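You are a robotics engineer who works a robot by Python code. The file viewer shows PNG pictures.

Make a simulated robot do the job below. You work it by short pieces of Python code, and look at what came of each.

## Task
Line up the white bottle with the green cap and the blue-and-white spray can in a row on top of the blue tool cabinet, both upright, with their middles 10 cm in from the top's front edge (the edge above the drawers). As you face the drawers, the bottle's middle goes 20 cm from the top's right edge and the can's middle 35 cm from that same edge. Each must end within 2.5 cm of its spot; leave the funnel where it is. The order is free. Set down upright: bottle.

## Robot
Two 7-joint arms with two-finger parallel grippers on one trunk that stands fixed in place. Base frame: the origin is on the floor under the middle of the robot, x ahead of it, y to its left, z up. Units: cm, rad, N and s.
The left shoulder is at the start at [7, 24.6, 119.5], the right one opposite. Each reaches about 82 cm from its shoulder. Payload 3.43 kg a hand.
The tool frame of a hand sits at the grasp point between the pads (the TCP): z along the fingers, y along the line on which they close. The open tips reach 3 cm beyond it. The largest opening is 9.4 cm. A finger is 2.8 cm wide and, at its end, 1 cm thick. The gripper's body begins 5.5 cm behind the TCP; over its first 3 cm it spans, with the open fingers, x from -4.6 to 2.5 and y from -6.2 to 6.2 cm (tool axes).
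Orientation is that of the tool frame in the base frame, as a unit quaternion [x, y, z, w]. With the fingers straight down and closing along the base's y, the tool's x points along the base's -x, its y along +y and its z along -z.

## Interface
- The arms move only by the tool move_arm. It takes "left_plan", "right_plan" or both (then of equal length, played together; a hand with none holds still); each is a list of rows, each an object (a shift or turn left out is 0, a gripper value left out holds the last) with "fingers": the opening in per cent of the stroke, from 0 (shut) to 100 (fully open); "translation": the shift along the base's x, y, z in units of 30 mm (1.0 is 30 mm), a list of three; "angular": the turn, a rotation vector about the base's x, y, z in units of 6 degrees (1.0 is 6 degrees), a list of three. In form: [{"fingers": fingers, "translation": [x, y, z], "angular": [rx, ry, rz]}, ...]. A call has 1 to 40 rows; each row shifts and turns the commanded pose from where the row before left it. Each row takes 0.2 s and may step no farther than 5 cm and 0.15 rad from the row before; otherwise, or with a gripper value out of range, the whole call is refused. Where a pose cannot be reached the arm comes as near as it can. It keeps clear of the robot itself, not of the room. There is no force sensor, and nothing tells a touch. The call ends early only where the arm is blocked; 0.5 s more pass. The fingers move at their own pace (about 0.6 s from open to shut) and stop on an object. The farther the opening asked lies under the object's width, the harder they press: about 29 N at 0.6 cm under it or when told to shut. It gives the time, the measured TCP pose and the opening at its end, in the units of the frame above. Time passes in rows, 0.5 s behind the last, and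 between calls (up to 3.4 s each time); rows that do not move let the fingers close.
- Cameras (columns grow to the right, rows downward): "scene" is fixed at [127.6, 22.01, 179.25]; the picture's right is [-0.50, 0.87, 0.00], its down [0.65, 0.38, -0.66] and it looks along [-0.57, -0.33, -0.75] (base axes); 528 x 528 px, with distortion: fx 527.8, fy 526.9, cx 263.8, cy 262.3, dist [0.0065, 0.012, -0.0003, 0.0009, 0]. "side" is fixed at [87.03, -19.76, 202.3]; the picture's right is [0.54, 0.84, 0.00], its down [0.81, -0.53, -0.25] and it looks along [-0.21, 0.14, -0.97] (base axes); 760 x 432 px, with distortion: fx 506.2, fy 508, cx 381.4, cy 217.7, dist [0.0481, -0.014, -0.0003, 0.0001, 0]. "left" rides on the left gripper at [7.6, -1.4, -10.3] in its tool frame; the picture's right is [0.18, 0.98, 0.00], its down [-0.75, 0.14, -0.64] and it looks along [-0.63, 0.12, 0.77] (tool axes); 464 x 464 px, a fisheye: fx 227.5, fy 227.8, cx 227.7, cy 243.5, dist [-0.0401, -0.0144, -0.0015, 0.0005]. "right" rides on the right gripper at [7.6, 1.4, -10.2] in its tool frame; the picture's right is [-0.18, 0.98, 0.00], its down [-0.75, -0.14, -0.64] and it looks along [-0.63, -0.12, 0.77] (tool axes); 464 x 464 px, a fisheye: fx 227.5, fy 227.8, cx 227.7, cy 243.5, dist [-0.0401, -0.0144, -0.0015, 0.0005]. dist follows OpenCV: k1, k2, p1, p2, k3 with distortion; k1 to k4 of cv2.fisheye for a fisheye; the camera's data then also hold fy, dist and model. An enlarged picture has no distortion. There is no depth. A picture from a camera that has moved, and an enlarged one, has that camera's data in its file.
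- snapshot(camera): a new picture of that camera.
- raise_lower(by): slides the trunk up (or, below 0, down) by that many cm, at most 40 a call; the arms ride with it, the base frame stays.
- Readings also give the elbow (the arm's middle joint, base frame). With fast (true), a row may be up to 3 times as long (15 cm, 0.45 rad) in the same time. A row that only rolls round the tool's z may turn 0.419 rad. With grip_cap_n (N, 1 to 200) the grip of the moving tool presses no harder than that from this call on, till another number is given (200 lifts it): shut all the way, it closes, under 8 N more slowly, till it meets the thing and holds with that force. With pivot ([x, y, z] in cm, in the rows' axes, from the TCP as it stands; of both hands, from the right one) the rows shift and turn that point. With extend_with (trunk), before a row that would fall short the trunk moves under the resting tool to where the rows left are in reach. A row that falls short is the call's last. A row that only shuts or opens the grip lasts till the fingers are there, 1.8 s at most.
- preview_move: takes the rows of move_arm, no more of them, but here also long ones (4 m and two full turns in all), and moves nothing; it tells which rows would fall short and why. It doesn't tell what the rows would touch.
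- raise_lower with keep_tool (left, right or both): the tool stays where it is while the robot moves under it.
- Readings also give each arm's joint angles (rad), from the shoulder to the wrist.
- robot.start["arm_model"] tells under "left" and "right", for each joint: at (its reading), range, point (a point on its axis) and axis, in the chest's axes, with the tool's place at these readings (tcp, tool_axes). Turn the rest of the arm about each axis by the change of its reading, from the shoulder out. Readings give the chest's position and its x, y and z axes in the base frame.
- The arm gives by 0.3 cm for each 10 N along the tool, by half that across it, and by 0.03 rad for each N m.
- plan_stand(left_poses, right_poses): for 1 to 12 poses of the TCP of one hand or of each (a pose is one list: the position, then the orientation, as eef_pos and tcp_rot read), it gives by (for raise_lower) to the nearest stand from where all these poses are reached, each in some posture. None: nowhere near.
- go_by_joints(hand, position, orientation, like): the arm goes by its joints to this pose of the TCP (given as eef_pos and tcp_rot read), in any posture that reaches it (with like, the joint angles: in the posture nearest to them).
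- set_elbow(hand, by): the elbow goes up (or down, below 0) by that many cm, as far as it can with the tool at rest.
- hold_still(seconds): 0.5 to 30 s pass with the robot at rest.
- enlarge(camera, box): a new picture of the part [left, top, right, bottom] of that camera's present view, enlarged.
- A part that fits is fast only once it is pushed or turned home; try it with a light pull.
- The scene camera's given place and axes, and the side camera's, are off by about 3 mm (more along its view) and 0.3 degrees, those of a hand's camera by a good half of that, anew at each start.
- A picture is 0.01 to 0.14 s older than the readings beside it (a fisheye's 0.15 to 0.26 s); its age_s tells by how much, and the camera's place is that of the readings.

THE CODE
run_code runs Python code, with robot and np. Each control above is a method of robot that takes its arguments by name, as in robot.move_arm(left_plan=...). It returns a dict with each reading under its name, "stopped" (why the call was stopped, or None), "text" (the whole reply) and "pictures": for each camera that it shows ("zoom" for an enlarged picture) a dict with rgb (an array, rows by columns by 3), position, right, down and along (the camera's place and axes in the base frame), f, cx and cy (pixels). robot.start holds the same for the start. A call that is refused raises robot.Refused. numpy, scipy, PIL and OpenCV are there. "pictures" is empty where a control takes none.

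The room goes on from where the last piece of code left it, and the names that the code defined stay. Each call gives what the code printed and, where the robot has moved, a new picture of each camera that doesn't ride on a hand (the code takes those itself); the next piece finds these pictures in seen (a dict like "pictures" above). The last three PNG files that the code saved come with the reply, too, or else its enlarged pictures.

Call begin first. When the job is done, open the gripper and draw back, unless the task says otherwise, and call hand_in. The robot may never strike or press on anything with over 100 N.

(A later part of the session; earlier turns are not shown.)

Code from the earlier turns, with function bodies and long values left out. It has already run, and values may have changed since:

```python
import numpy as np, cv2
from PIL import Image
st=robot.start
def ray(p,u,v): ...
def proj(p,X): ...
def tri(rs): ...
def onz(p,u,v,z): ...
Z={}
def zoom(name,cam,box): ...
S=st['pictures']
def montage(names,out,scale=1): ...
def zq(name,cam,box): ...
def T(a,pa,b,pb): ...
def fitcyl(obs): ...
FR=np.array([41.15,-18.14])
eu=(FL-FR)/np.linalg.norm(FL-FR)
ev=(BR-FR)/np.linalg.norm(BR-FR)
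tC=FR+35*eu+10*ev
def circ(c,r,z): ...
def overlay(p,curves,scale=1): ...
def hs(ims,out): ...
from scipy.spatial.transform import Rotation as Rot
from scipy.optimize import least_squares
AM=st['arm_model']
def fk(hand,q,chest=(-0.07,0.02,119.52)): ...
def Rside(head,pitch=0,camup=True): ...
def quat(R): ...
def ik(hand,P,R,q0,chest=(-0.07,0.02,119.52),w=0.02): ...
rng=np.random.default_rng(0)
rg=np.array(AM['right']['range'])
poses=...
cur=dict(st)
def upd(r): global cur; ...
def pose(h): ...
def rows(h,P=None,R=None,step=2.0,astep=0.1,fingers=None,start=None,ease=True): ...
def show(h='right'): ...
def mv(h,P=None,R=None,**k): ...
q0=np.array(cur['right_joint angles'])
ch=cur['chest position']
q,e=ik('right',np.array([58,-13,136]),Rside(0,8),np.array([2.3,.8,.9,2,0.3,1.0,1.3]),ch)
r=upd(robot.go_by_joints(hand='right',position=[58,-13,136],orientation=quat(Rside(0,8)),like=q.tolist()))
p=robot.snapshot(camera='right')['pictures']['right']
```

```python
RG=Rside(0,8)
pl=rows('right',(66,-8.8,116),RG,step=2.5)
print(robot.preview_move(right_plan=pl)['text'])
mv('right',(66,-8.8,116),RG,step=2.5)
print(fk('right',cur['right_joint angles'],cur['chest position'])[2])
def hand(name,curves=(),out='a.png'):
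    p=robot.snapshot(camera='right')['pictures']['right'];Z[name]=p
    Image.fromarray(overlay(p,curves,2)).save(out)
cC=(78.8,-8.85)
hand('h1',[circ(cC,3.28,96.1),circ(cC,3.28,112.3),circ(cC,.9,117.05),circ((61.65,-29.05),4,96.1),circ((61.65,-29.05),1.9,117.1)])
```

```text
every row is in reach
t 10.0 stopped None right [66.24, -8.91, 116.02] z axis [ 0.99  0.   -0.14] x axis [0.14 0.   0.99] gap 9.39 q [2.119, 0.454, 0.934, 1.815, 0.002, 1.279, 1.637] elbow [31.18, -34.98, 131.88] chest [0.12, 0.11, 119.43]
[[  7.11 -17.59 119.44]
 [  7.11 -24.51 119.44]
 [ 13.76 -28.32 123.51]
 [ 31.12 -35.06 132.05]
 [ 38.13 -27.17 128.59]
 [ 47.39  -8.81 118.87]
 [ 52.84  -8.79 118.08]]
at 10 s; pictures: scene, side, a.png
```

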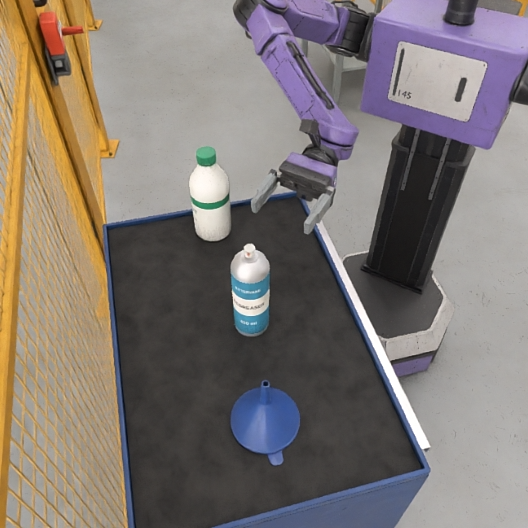

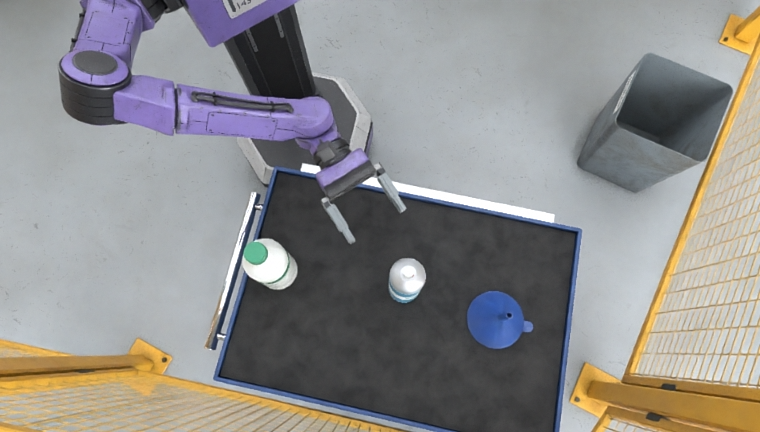

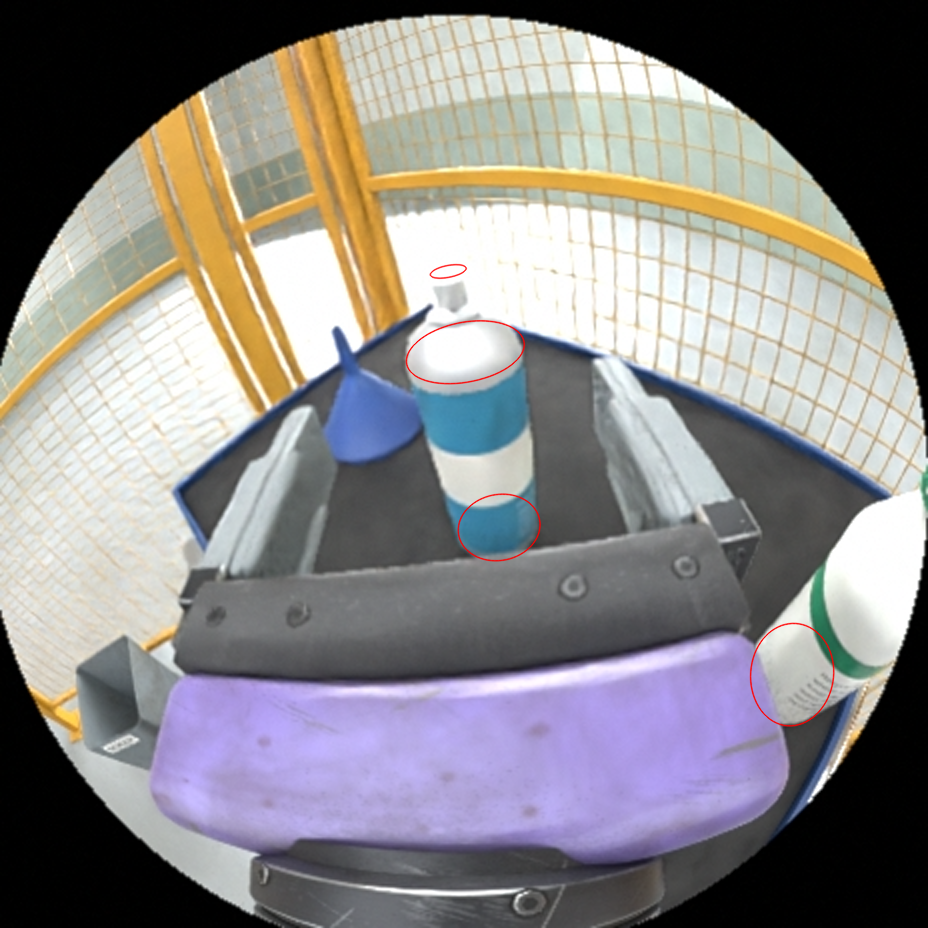

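```python
mv('right',(71,-8.85,107.8),RG,step=2)
cvC=[circ(cC,3.28,96.1),circ(cC,3.28,112.0),circ(cC,.9,117.05)]
hand('h2',cvC)
print(robot.preview_move(right_plan=rows('right',(78.6,-8.85,107),RG,step=1.2))['text'])
```

```text
t 12.1 stopped None right [70.74, -8.75, 107.83] z axis [ 0.99 -0.01 -0.14] x axis [ 0.14 -0.    0.99] gap 9.39 q [1.892, 0.349, 0.902, 1.571, -0.148, 1.218, 1.77] elbow [34.15, -32.31, 126.51] chest [0.1, 0.11, 119.43]
every row is in reach
at 12 s; pictures: scene, side, a.png
```

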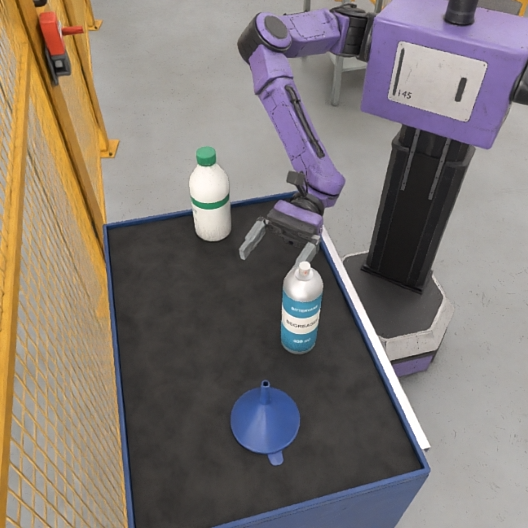

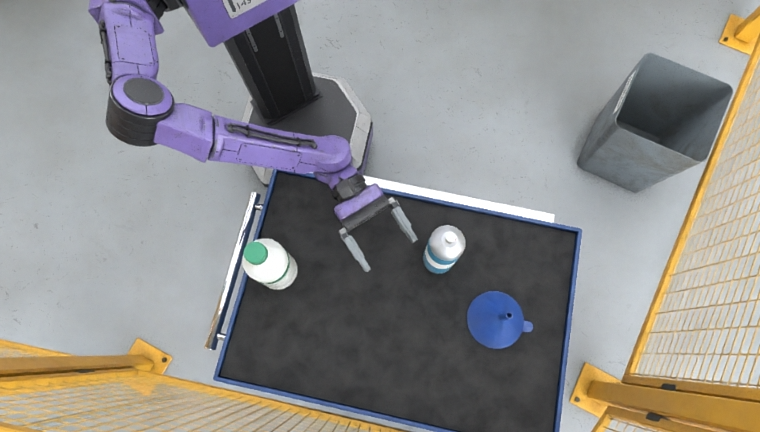

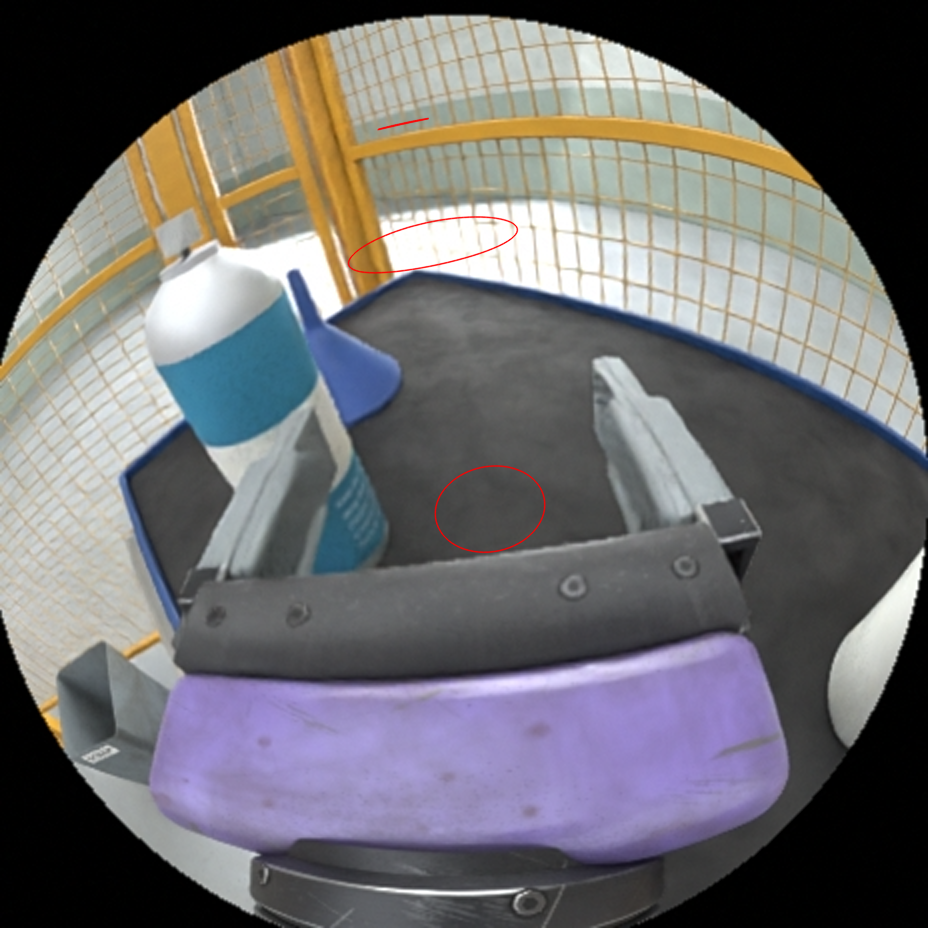

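```python
a=seen['side']['rgb'].astype(int)
upd(robot.hold_still(seconds=2))
b=robot.snapshot(camera='side')['pictures']['side']['rgb'].astype(int)
print('diff near can',np.abs(a-b)[220:280,415:470].mean(),'elsewhere',np.abs(a-b)[330:390,330:400].mean())
zq('sC','scene',[246,252,356,362]);zq('dC','side',[381,213,507,285])
montage(['sC','dC'],'b.png')
```

```text
diff near can 1.6555555555555554 elsewhere 0.8891269841269841
sC (528, 528, 3) 2528.0
dC (434, 760, 3) 3062.1
at 14 s; pictures: scene, side, b.png
```

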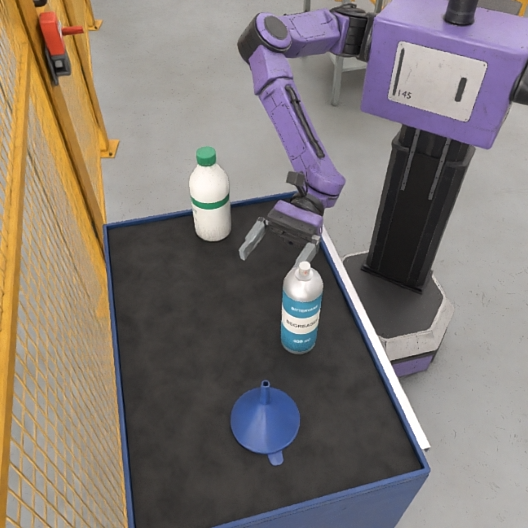

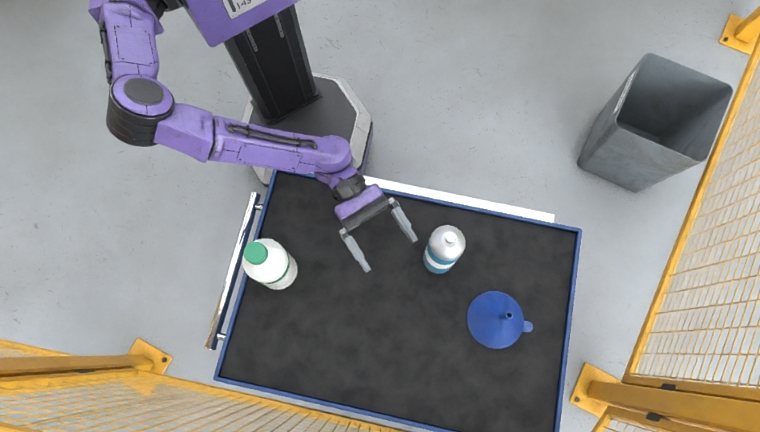

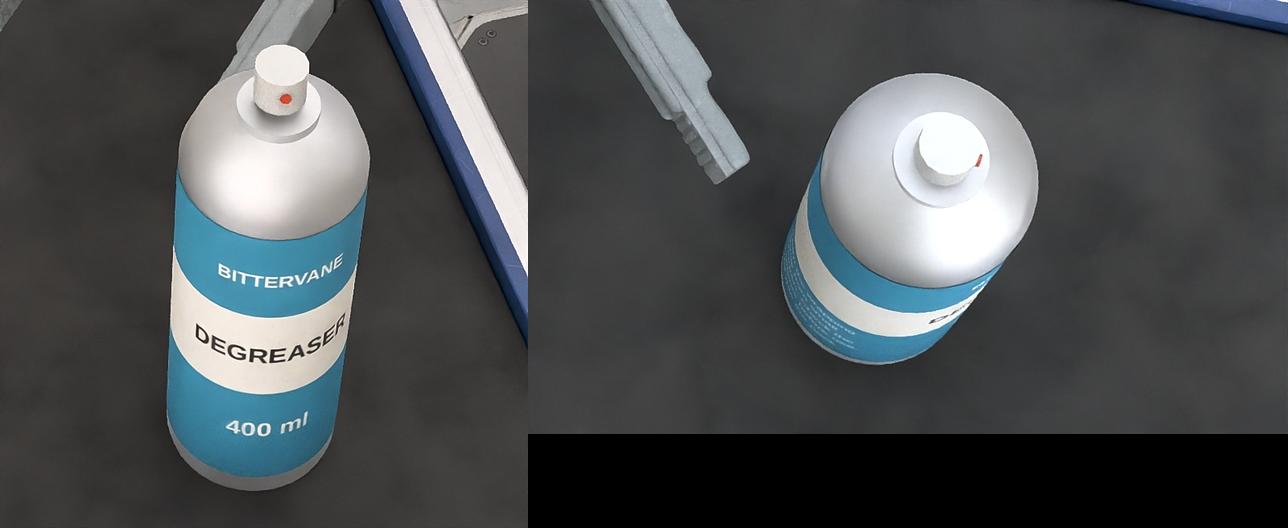

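```python
X,e=T('sC',(281.5,64),'dC',(950-528,144));print(X,e)
cC=X[:2]
def uv(P):
    return np.linalg.solve(np.stack([eu,ev],1),np.array(P[:2])-FR)
print(uv(cC))
mv('right',(67,-8.75,108.3),RG,step=1.5)
mv('right',(67.5,cC[1],108.3),RG,step=2)
cvC=[circ(cC,3.28,96.1),circ(cC,3.28,112.0),circ(cC,.9,117.05)]
hand('h3',cvC)
```

```text
[ 77.72   0.52 117.04] [0.09, 0.09]
[39.03 12.54]
t 15.6 stopped None right [67.1, -8.69, 108.38] z axis [ 0.99  0.   -0.14] x axis [0.14 0.   0.99] gap 9.39 q [1.953, 0.393, 0.881, 1.737, -0.182, 1.323, 1.756] elbow [33.28, -33.56, 127.95] chest [0.1, 0.11, 119.43]
t 17.7 stopped None right [67.5, 0.42, 108.32] z axis [ 0.99  0.   -0.14] x axis [ 0.14 -0.    0.99] gap 9.39 q [1.885, 0.127, 0.951, 1.527, -0.075, 1.388, 1.696] elbow [34.99, -26.17, 126.82] chest [-0.01, -0.0, 119.56]
at 18 s; pictures: scene, side, a.png
```

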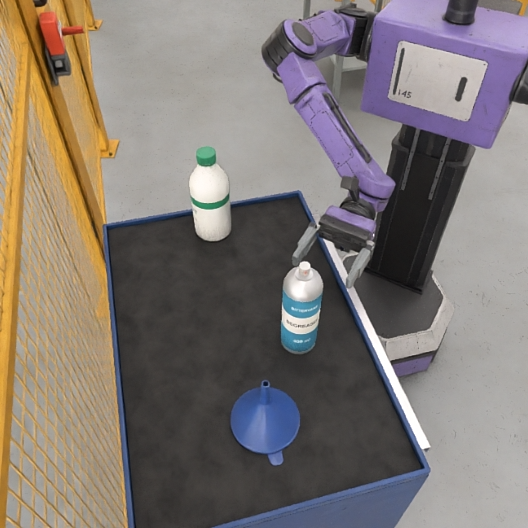

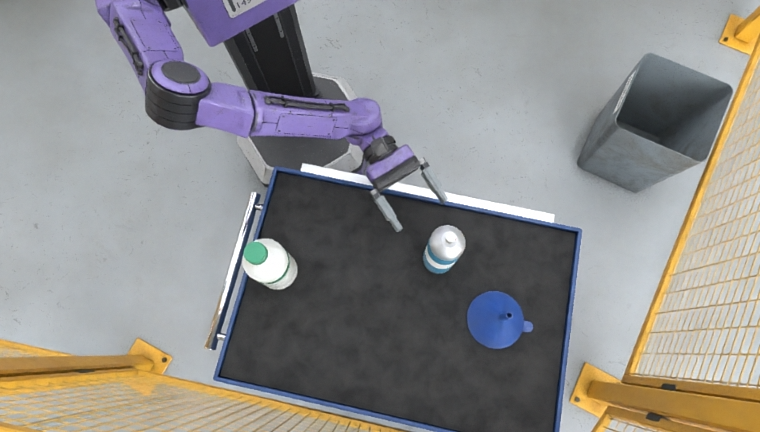

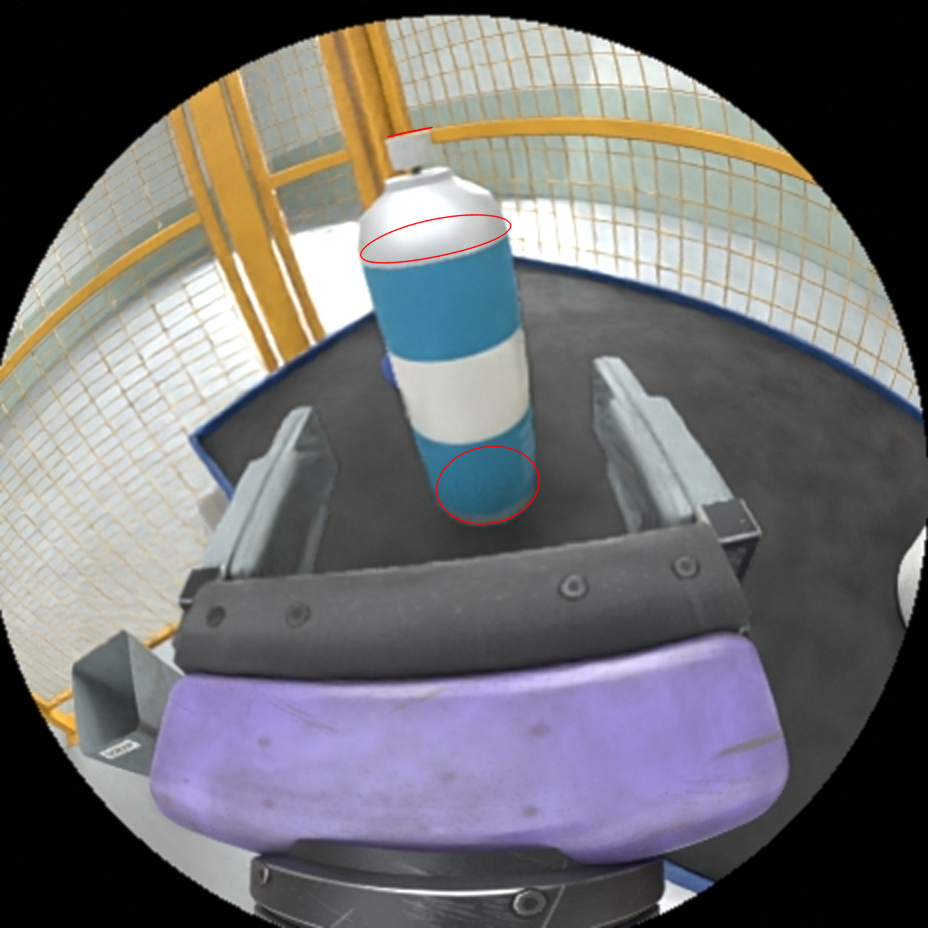

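```python
print(robot.preview_move(right_plan=rows('right',(77.4,cC[1],107),RG,step=1.2))['text'])
mv('right',(72.3,cC[1],107.6),RG,step=1.2)
hand('h4',cvC)
```

```text
every row is in reach
t 19.7 stopped None right [72.37, 0.49, 107.57] z axis [ 0.99 -0.   -0.15] x axis [ 0.15 -0.    0.99] gap 9.39 q [1.787, 0.08, 0.988, 1.283, -0.028, 1.21, 1.686] elbow [35.75, -24.58, 124.27] chest [-0.0, -0.01, 119.56]
at 20 s; pictures: scene, side, a.png
```

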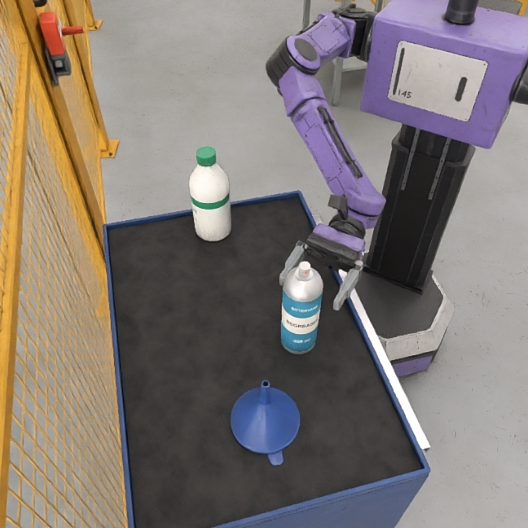

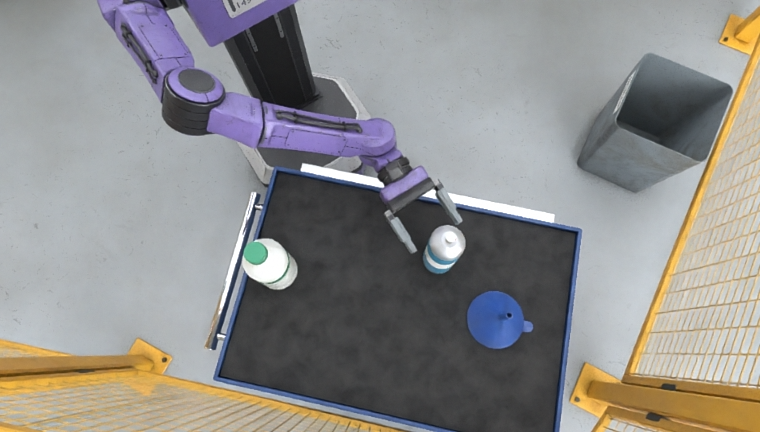

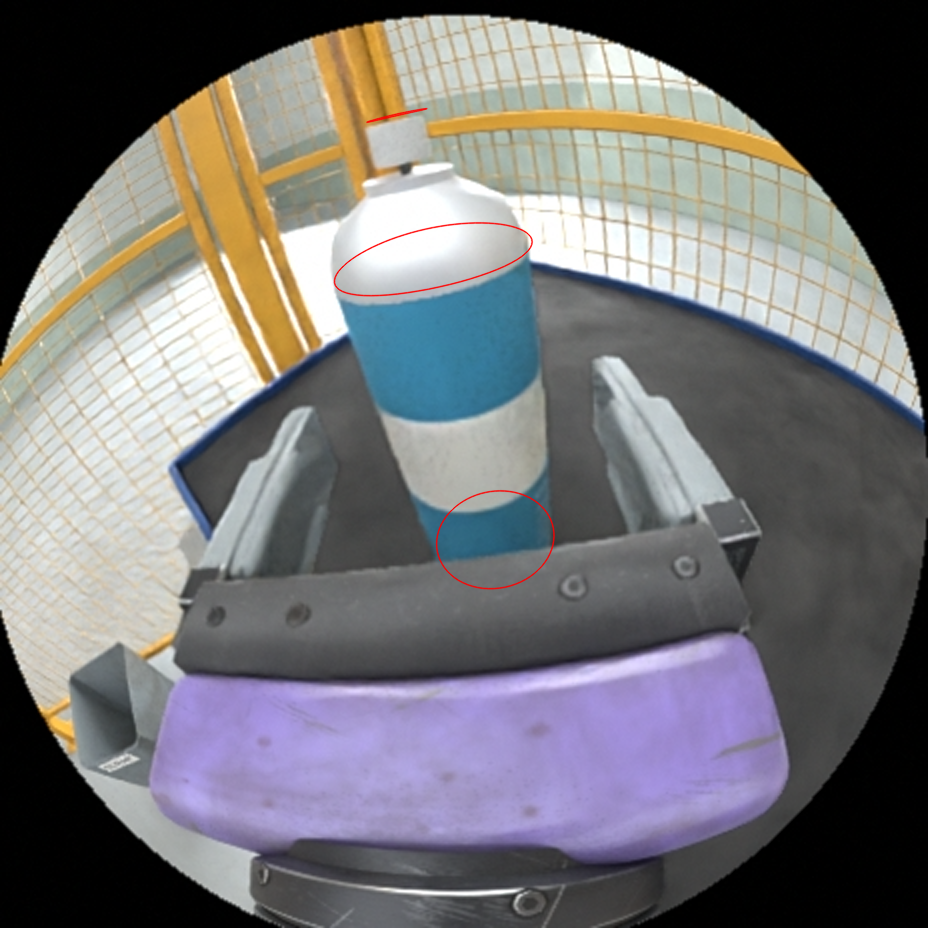

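```python
mv('right',(77.45,cC[1]+0.05,107),RG,step=1.0)
hand('h5',cvC)
```

```text
t 21.9 stopped None right [77.23, 0.54, 107.02] z axis [ 0.99  0.   -0.14] x axis [0.14 0.   0.99] gap 9.39 q [1.67, -0.017, 1.021, 0.958, 0.009, 1.012, 1.681] elbow [35.98, -21.53, 120.87] chest [-0.0, -0.0, 119.56]
at 22 s; pictures: scene, side, a.png
```

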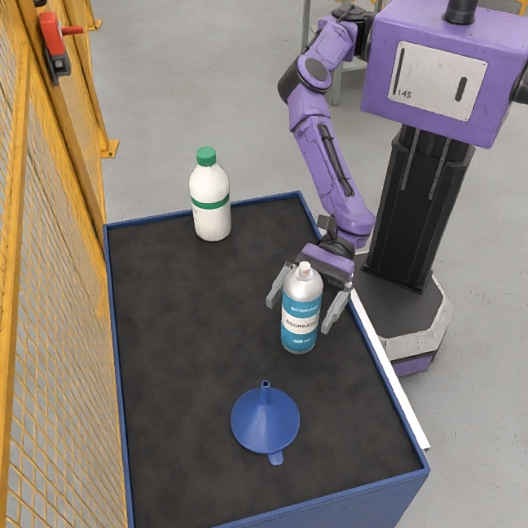

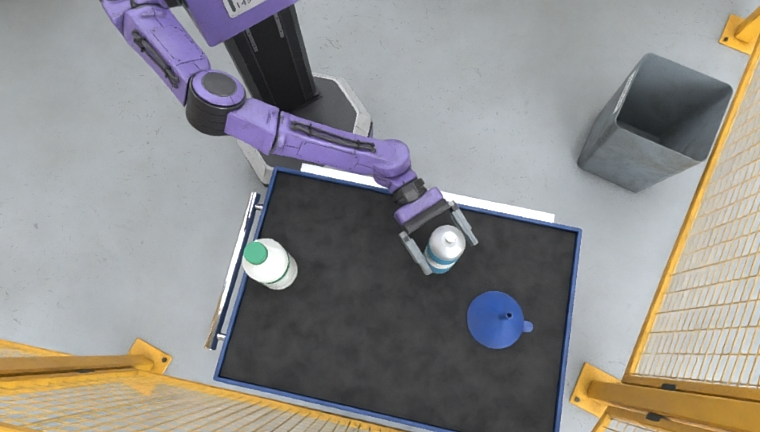

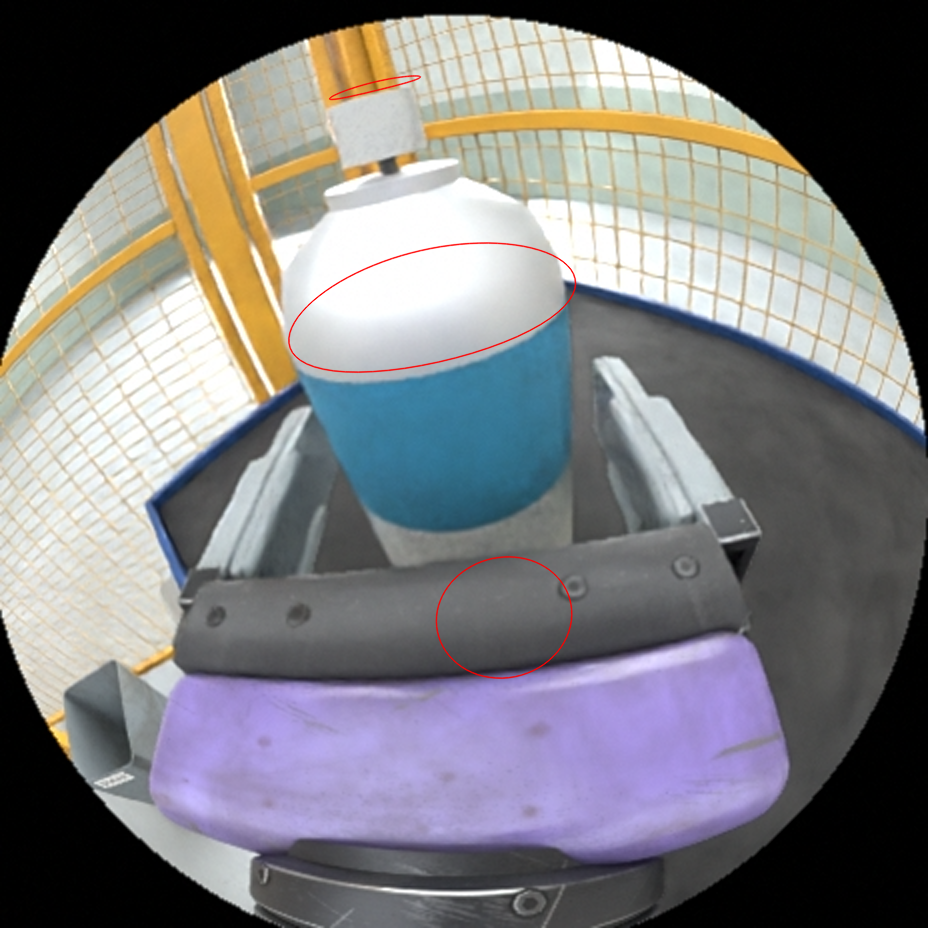

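```python
def grip(seq,**k):
    r=upd(robot.move_arm(right_plan=[{'fingers':f} for f in seq],**k));show();return r
grip([88,78,72,66,55,0,0])
pg=pose('right')[0].copy();offC=cC-pg[:2];print(pg,offC)
hand('h6',cvC,'a.png')
if 6.0<cur['right_finger_gap']<7.0:
    mv('right',pg+[0,0,2.5],RG,step=0.8)
    d=pose('right')[0]-pg
    hand('h7',[c+d for c in cvC],'b.png')
```

```text
t 23.6 stopped None right [77.3, 0.59, 106.93] z axis [ 0.99  0.   -0.14] x axis [0.14 0.   0.99] gap 6.85 q [1.67, -0.016, 1.021, 0.96, 0.009, 1.011, 1.682] elbow [36.05, -21.65, 120.7] chest [-0.01, -0.01, 119.56]
[ 77.3    0.59 106.93] [ 0.42 -0.07]
t 26.1 stopped None right [77.42, 0.74, 109.62] z axis [ 0.99  0.   -0.14] x axis [0.14 0.   0.99] gap 6.85 q [1.719, 0.0, 1.04, 0.99, 0.058, 1.014, 1.632] elbow [35.84, -22.11, 122.15] chest [-0.05, 0.03, 119.41]
at 26 s; pictures: scene, side, a.png, b.png
```

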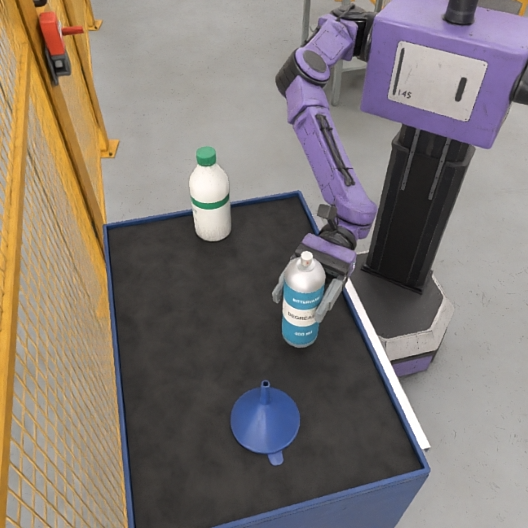

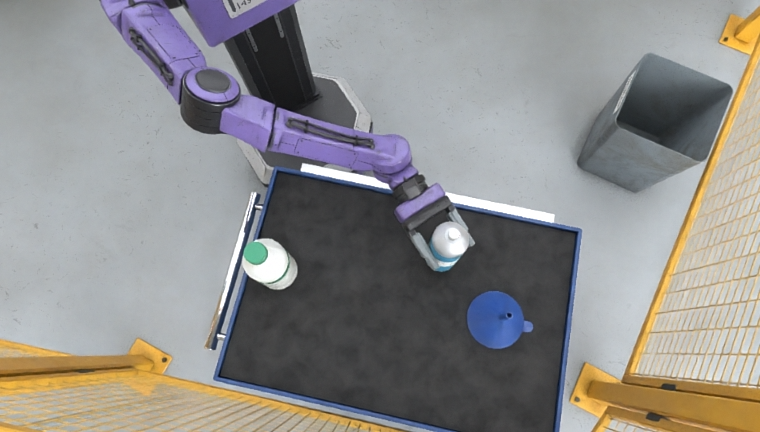

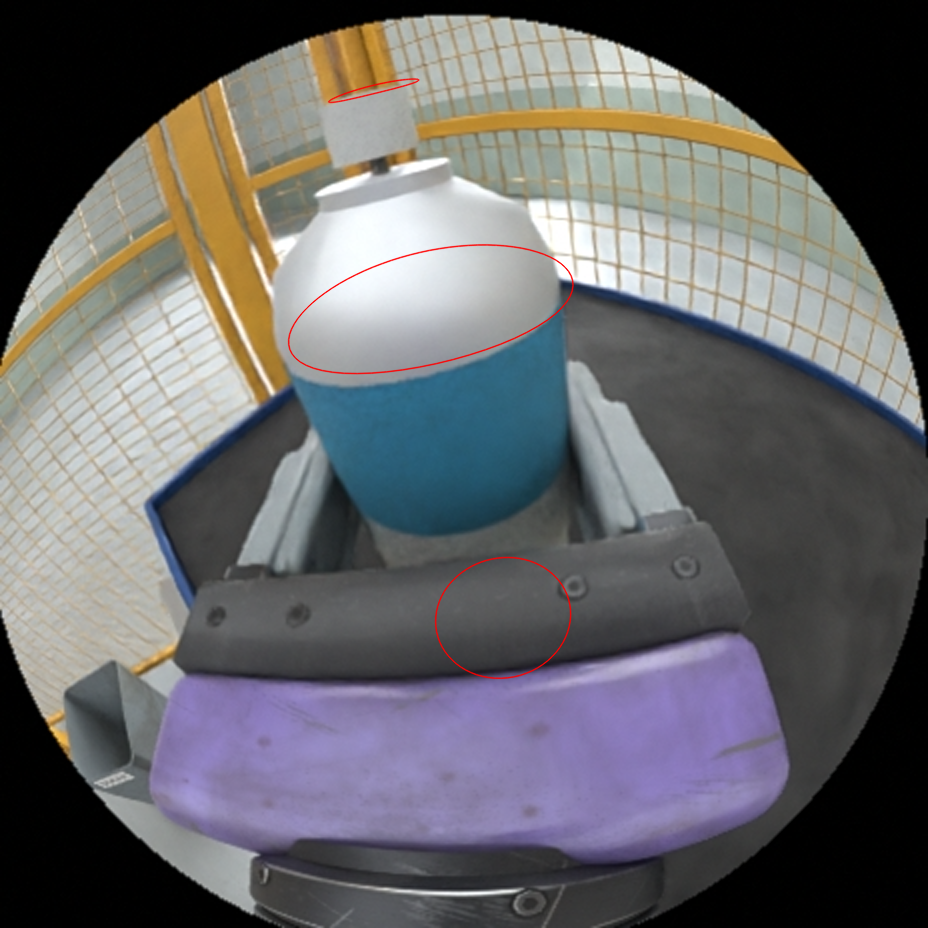

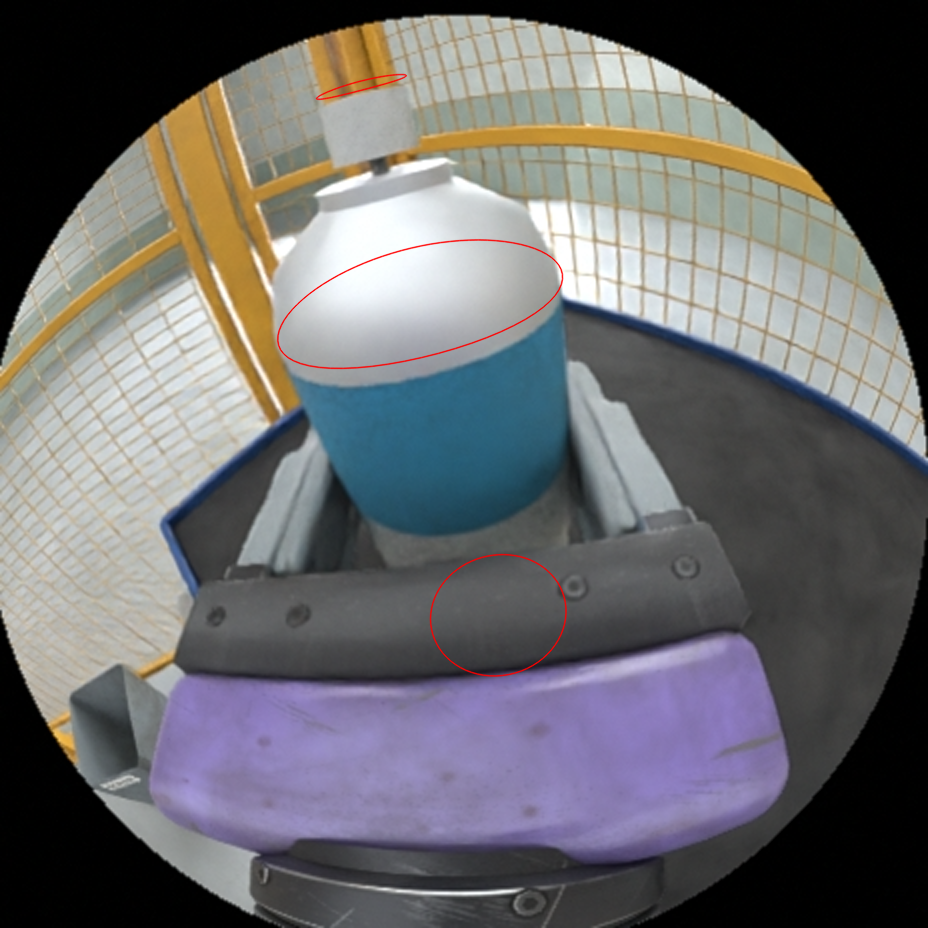

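```python
pt=np.r_[tC-np.array([0.35,0.0]),pg[2]]
mv('right',pt+[0,0,2.5],RG,step=1.0)
mv('right',pt+[0,0,0.5],RG,step=0.6)
def zat(name,cam,P,w):
    u,v=proj(S[cam],P)[0]
    h=w if cam=='scene' else w*432/760
    return zq(name,cam,[int(u-w/2),int(v-h/2),int(u+w/2),int(v+h/2)])
zat('sC','scene',[*tC,107],120);zat('dC','side',[*tC,107],140)
cv=[circ(tC,3.28,96.1),circ(tC,3.28,112.3),circ(tC,.9,117.5)]
hs([overlay(Z[n],cv) for n in ['sC','dC']],'b.png')
```

```text
t 28.1 stopped None right [72.61, -0.63, 109.49] z axis [ 0.99  0.   -0.13] x axis [0.13 0.   0.99] gap 6.85 q [1.824, 0.122, 0.991, 1.321, -0.033, 1.203, 1.676] elbow [35.46, -25.73, 125.09] chest [-0.06, 0.03, 119.41]
t 29.7 stopped None right [72.78, -0.69, 107.36] z axis [ 0.99  0.01 -0.14] x axis [ 0.14 -0.    0.99] gap 6.85 q [1.78, 0.108, 0.981, 1.292, -0.061, 1.197, 1.709] elbow [35.8, -24.91, 123.87] chest [-0.06, 0.02, 119.41]
sC (528, 528, 3) 2317.4
dC (434, 760, 3) 2754.9
at 30 s; pictures: scene, side, b.png
```

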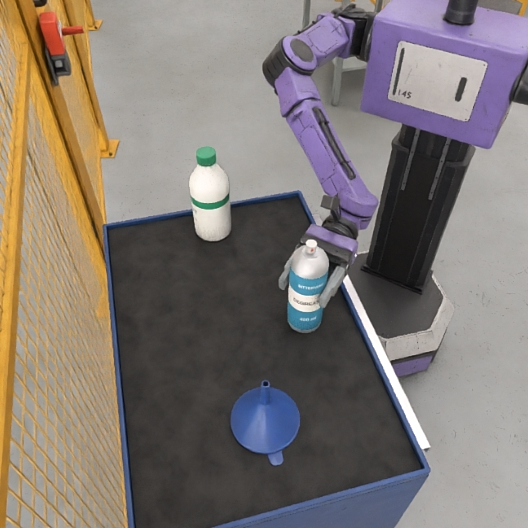

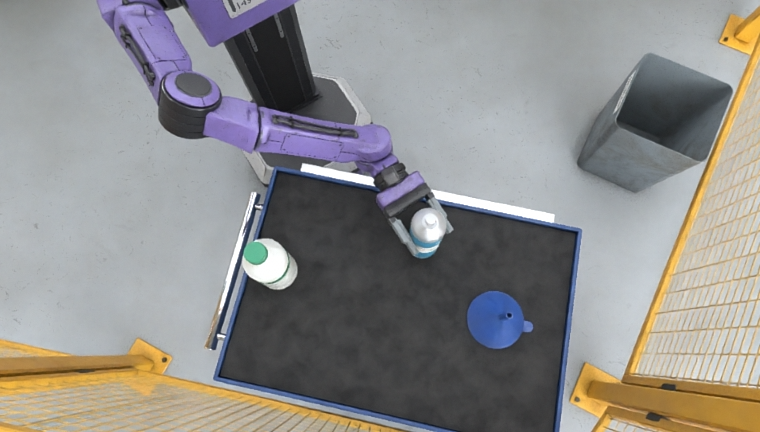

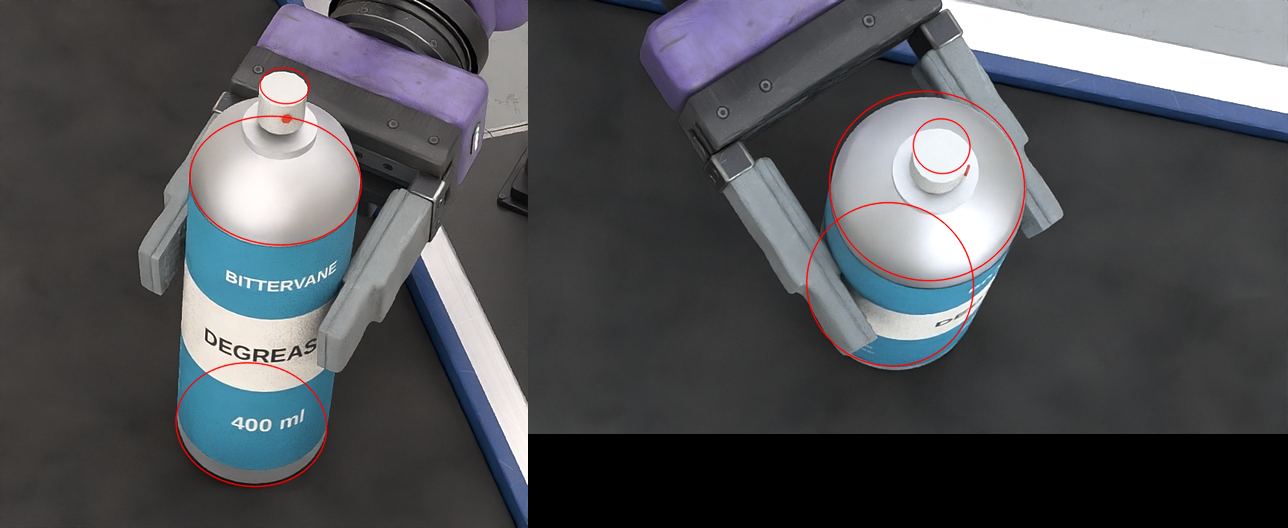

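```python
p=pose('right')[0]
r=upd(robot.move_arm(right_plan=[{'translation':[0,0,-0.2/3]}]*3+[{}]));show()
grip([0,66,72,76,82,90,100,100])
hand('h8',[circ(tC,3.28,96.1),circ(tC,3.28,112.0),circ(tC,.9,117.05)])
```

```text
t 30.7 stopped None right [72.69, -0.6, 106.91] z axis [ 0.99  0.01 -0.13] x axis [ 0.13 -0.    0.99] gap 6.85 q [1.773, 0.105, 0.976, 1.288, -0.073, 1.201, 1.717] elbow [35.9, -25.37, 123.63] chest [0.05, 0.01, 119.49]
t 33.1 stopped None right [72.61, -0.64, 106.75] z axis [ 0.99  0.   -0.14] x axis [0.14 0.   0.99] gap 9.39 q [1.772, 0.105, 0.974, 1.288, -0.066, 1.199, 1.71] elbow [35.9, -25.37, 123.63] chest [0.1, -0.01, 119.48]
at 33 s; pictures: scene, side, a.png
```

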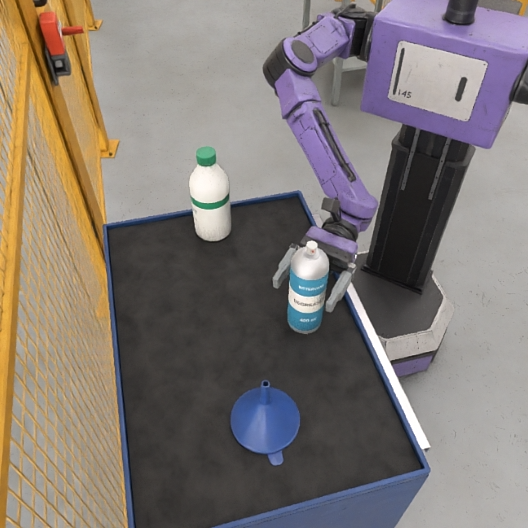

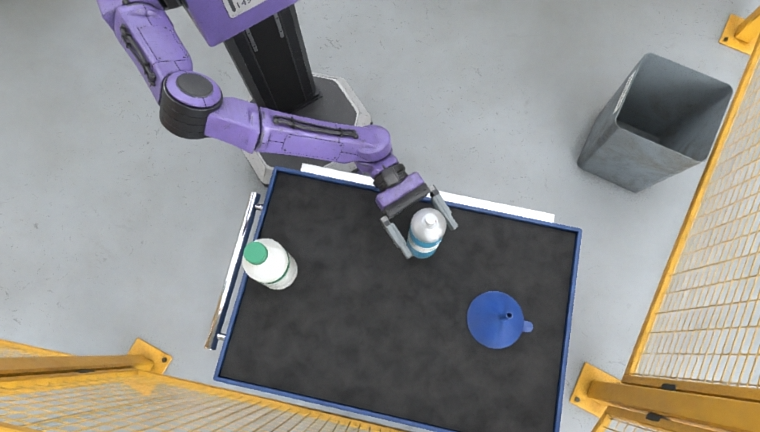

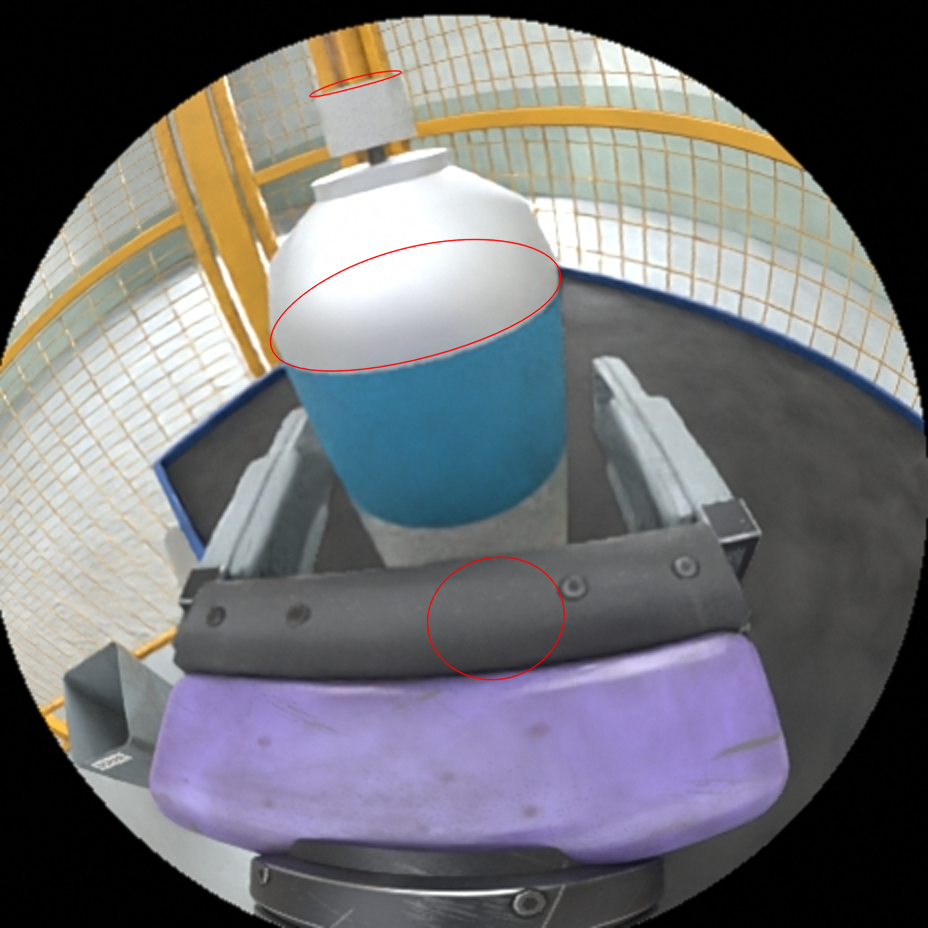

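```python
mv('right',(62,-0.62,108.3),RG,step=1.5)
HB=22;RB=Rside(HB,6);aB=RB[:,2]
cB=np.array([61.65,-29.05]);gB=np.r_[cB,106.3]
W1=np.array([57,-6,124.]);W2=gB-aB*11;W2[2]=124
pl=rows('right',W1,RG,step=3)+rows('right',W2,RB,step=3,start=(W1,RG))+rows('right',gB-aB*11,RB,step=3,start=(W2,RB))
print(len(pl),robot.preview_move(right_plan=pl)['text'])
mv('right',W1,RG,step=3)
mv('right',W2,RB,step=3)
cvB=lambda c:[circ(c,4.0,96.3),circ(c,4.0,106),circ(c,1.9,117.1)]
hand('h9',cvB(cB))
```

```text
t 35.8 stopped None right [62.02, -0.54, 108.37] z axis [ 0.99 -0.   -0.14] x axis [0.14 0.   0.99] gap 9.39 q [1.977, 0.171, 0.915, 1.768, -0.115, 1.56, 1.705] elbow [34.11, -27.36, 129.34] chest [0.08, 0.01, 119.52]
31 every row is in reach
t 38.0 stopped None right [57.13, -6.2, 123.91] z axis [ 0.99 -0.01 -0.13] x axis [ 0.13 -0.    0.99] gap 9.39 q [2.328, 0.499, 1.059, 2.079, 0.148, 1.517, 1.47] elbow [27.46, -35.84, 136.76] chest [0.09, -0.01, 119.52]
t 41.1 stopped None right [51.38, -32.91, 124.16] z axis [ 0.92  0.38 -0.1 ] x axis [0.1  0.04 0.99] gap 9.39 q [2.463, 1.829, 0.981, 2.281, 1.168, 0.541, 0.143] elbow [5.19, -53.23, 114.76] chest [0.09, -0.03, 119.52]
at 41 s; pictures: scene, side, a.png
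```

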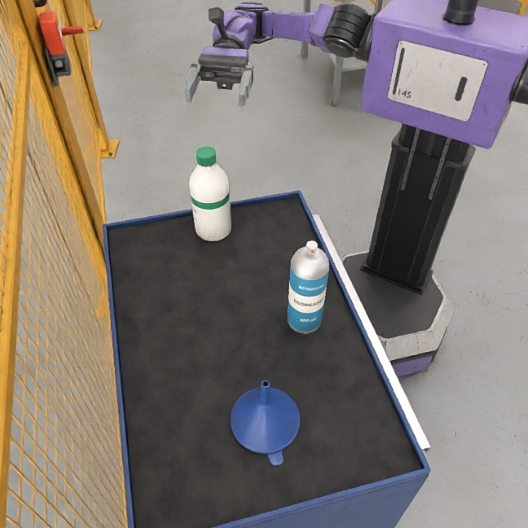

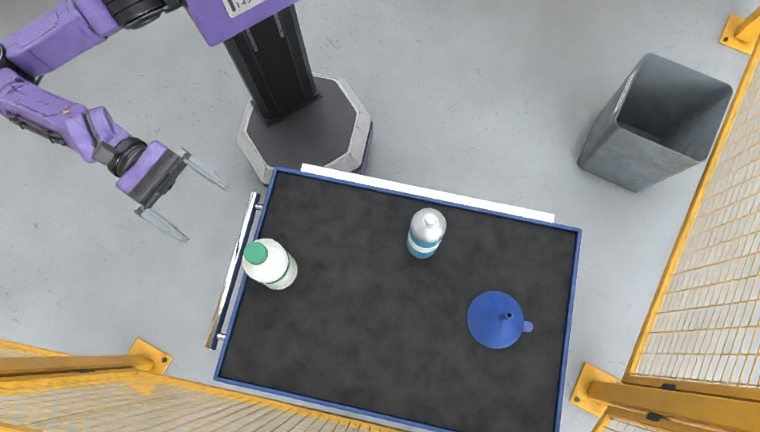

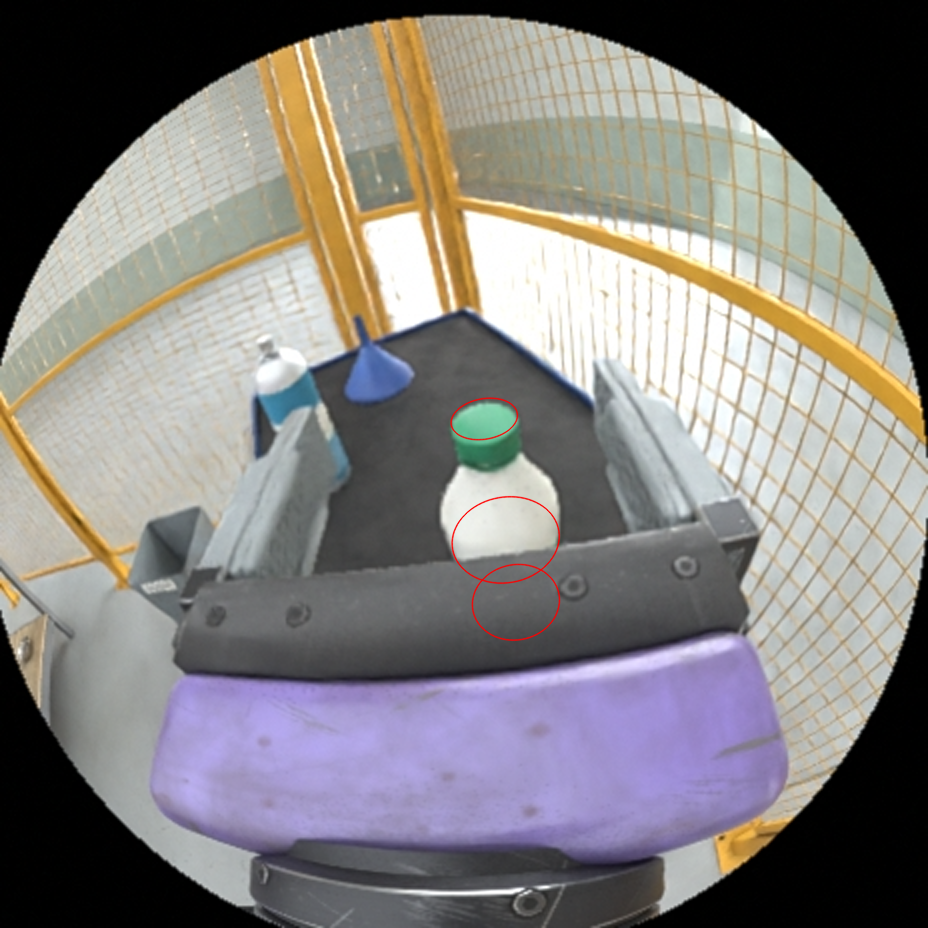

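```python
print(robot.preview_move(right_plan=rows('right',gB-aB*11,RB,step=2))['text'])
mv('right',gB-aB*11,RB,step=2)
hand('h10',cvB(cB))
```

```text
every row is in reach
t 44.0 stopped None right [51.43, -33.29, 107.22] z axis [ 0.92  0.37 -0.11] x axis [0.1  0.04 0.99] gap 9.39 q [2.464, 2.0, 0.49, 2.241, 0.829, 0.169, 0.257] elbow [2.44, -51.62, 109.46] chest [0.09, -0.04, 119.52]
at 44 s; pictures: scene, side, a.png
```

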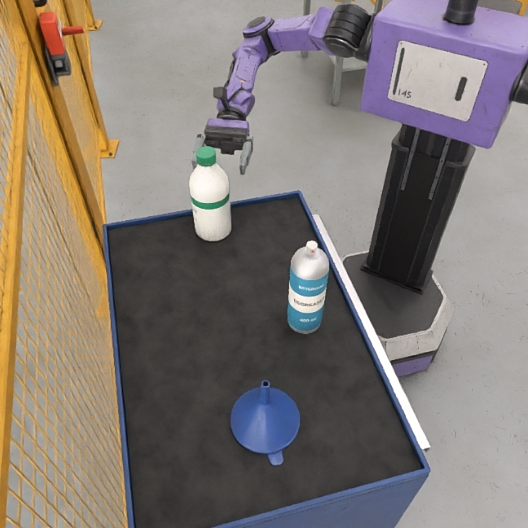

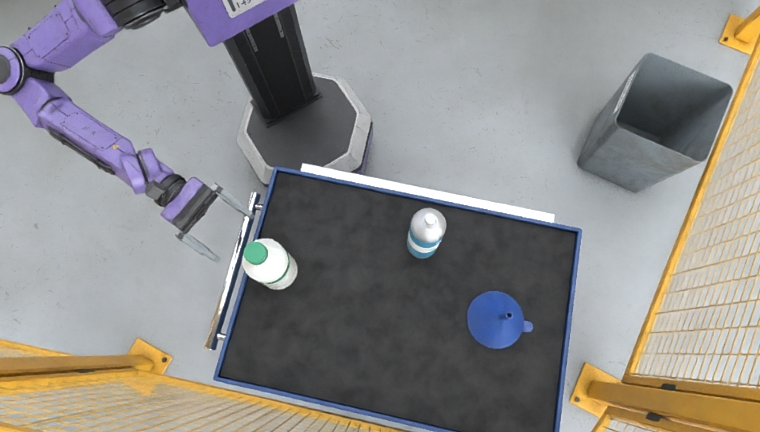

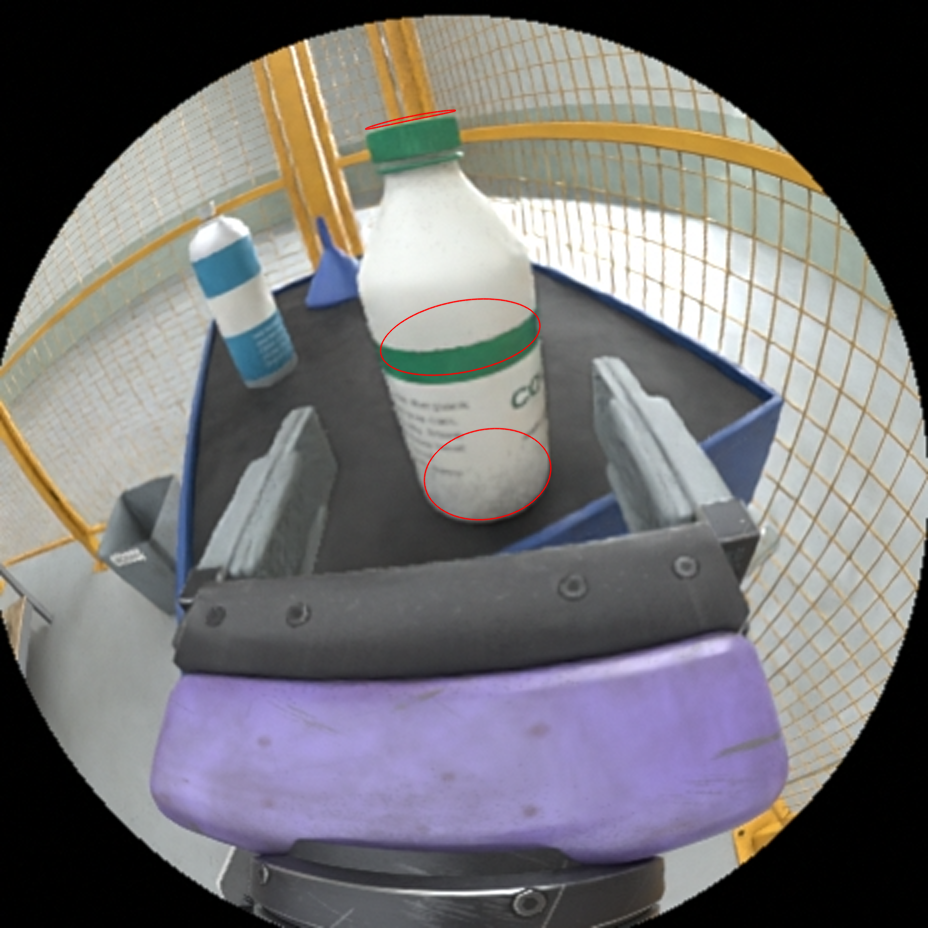

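```python
r=upd(robot.set_elbow(hand='right',by=16));show()
print(robot.preview_move(right_plan=rows('right',gB-aB*0.4,RB,step=1))['text'])
mv('right',gB-aB*7.5,RB,step=1.0)
hand('h11',cvB(cB))
```

```text
t 46.2 stopped None right [51.44, -33.25, 107.23] z axis [ 0.92  0.37 -0.11] x axis [0.1  0.04 0.99] gap 9.39 q [1.792, 1.778, 1.052, 2.248, -0.922, 0.178, 2.194] elbow [4.29, -53.52, 116.75] chest [-0.02, 0.07, 119.05]
every row is in reach
t 47.9 stopped None right [54.93, -31.79, 107.15] z axis [ 0.92  0.37 -0.1 ] x axis [0.09 0.04 0.99] gap 9.39 q [1.813, 1.62, 1.025, 2.161, -0.897, 0.267, 2.183] elbow [8.46, -53.68, 118.04] chest [-0.03, 0.07, 119.06]
at 48 s; pictures: scene, side, a.png
```

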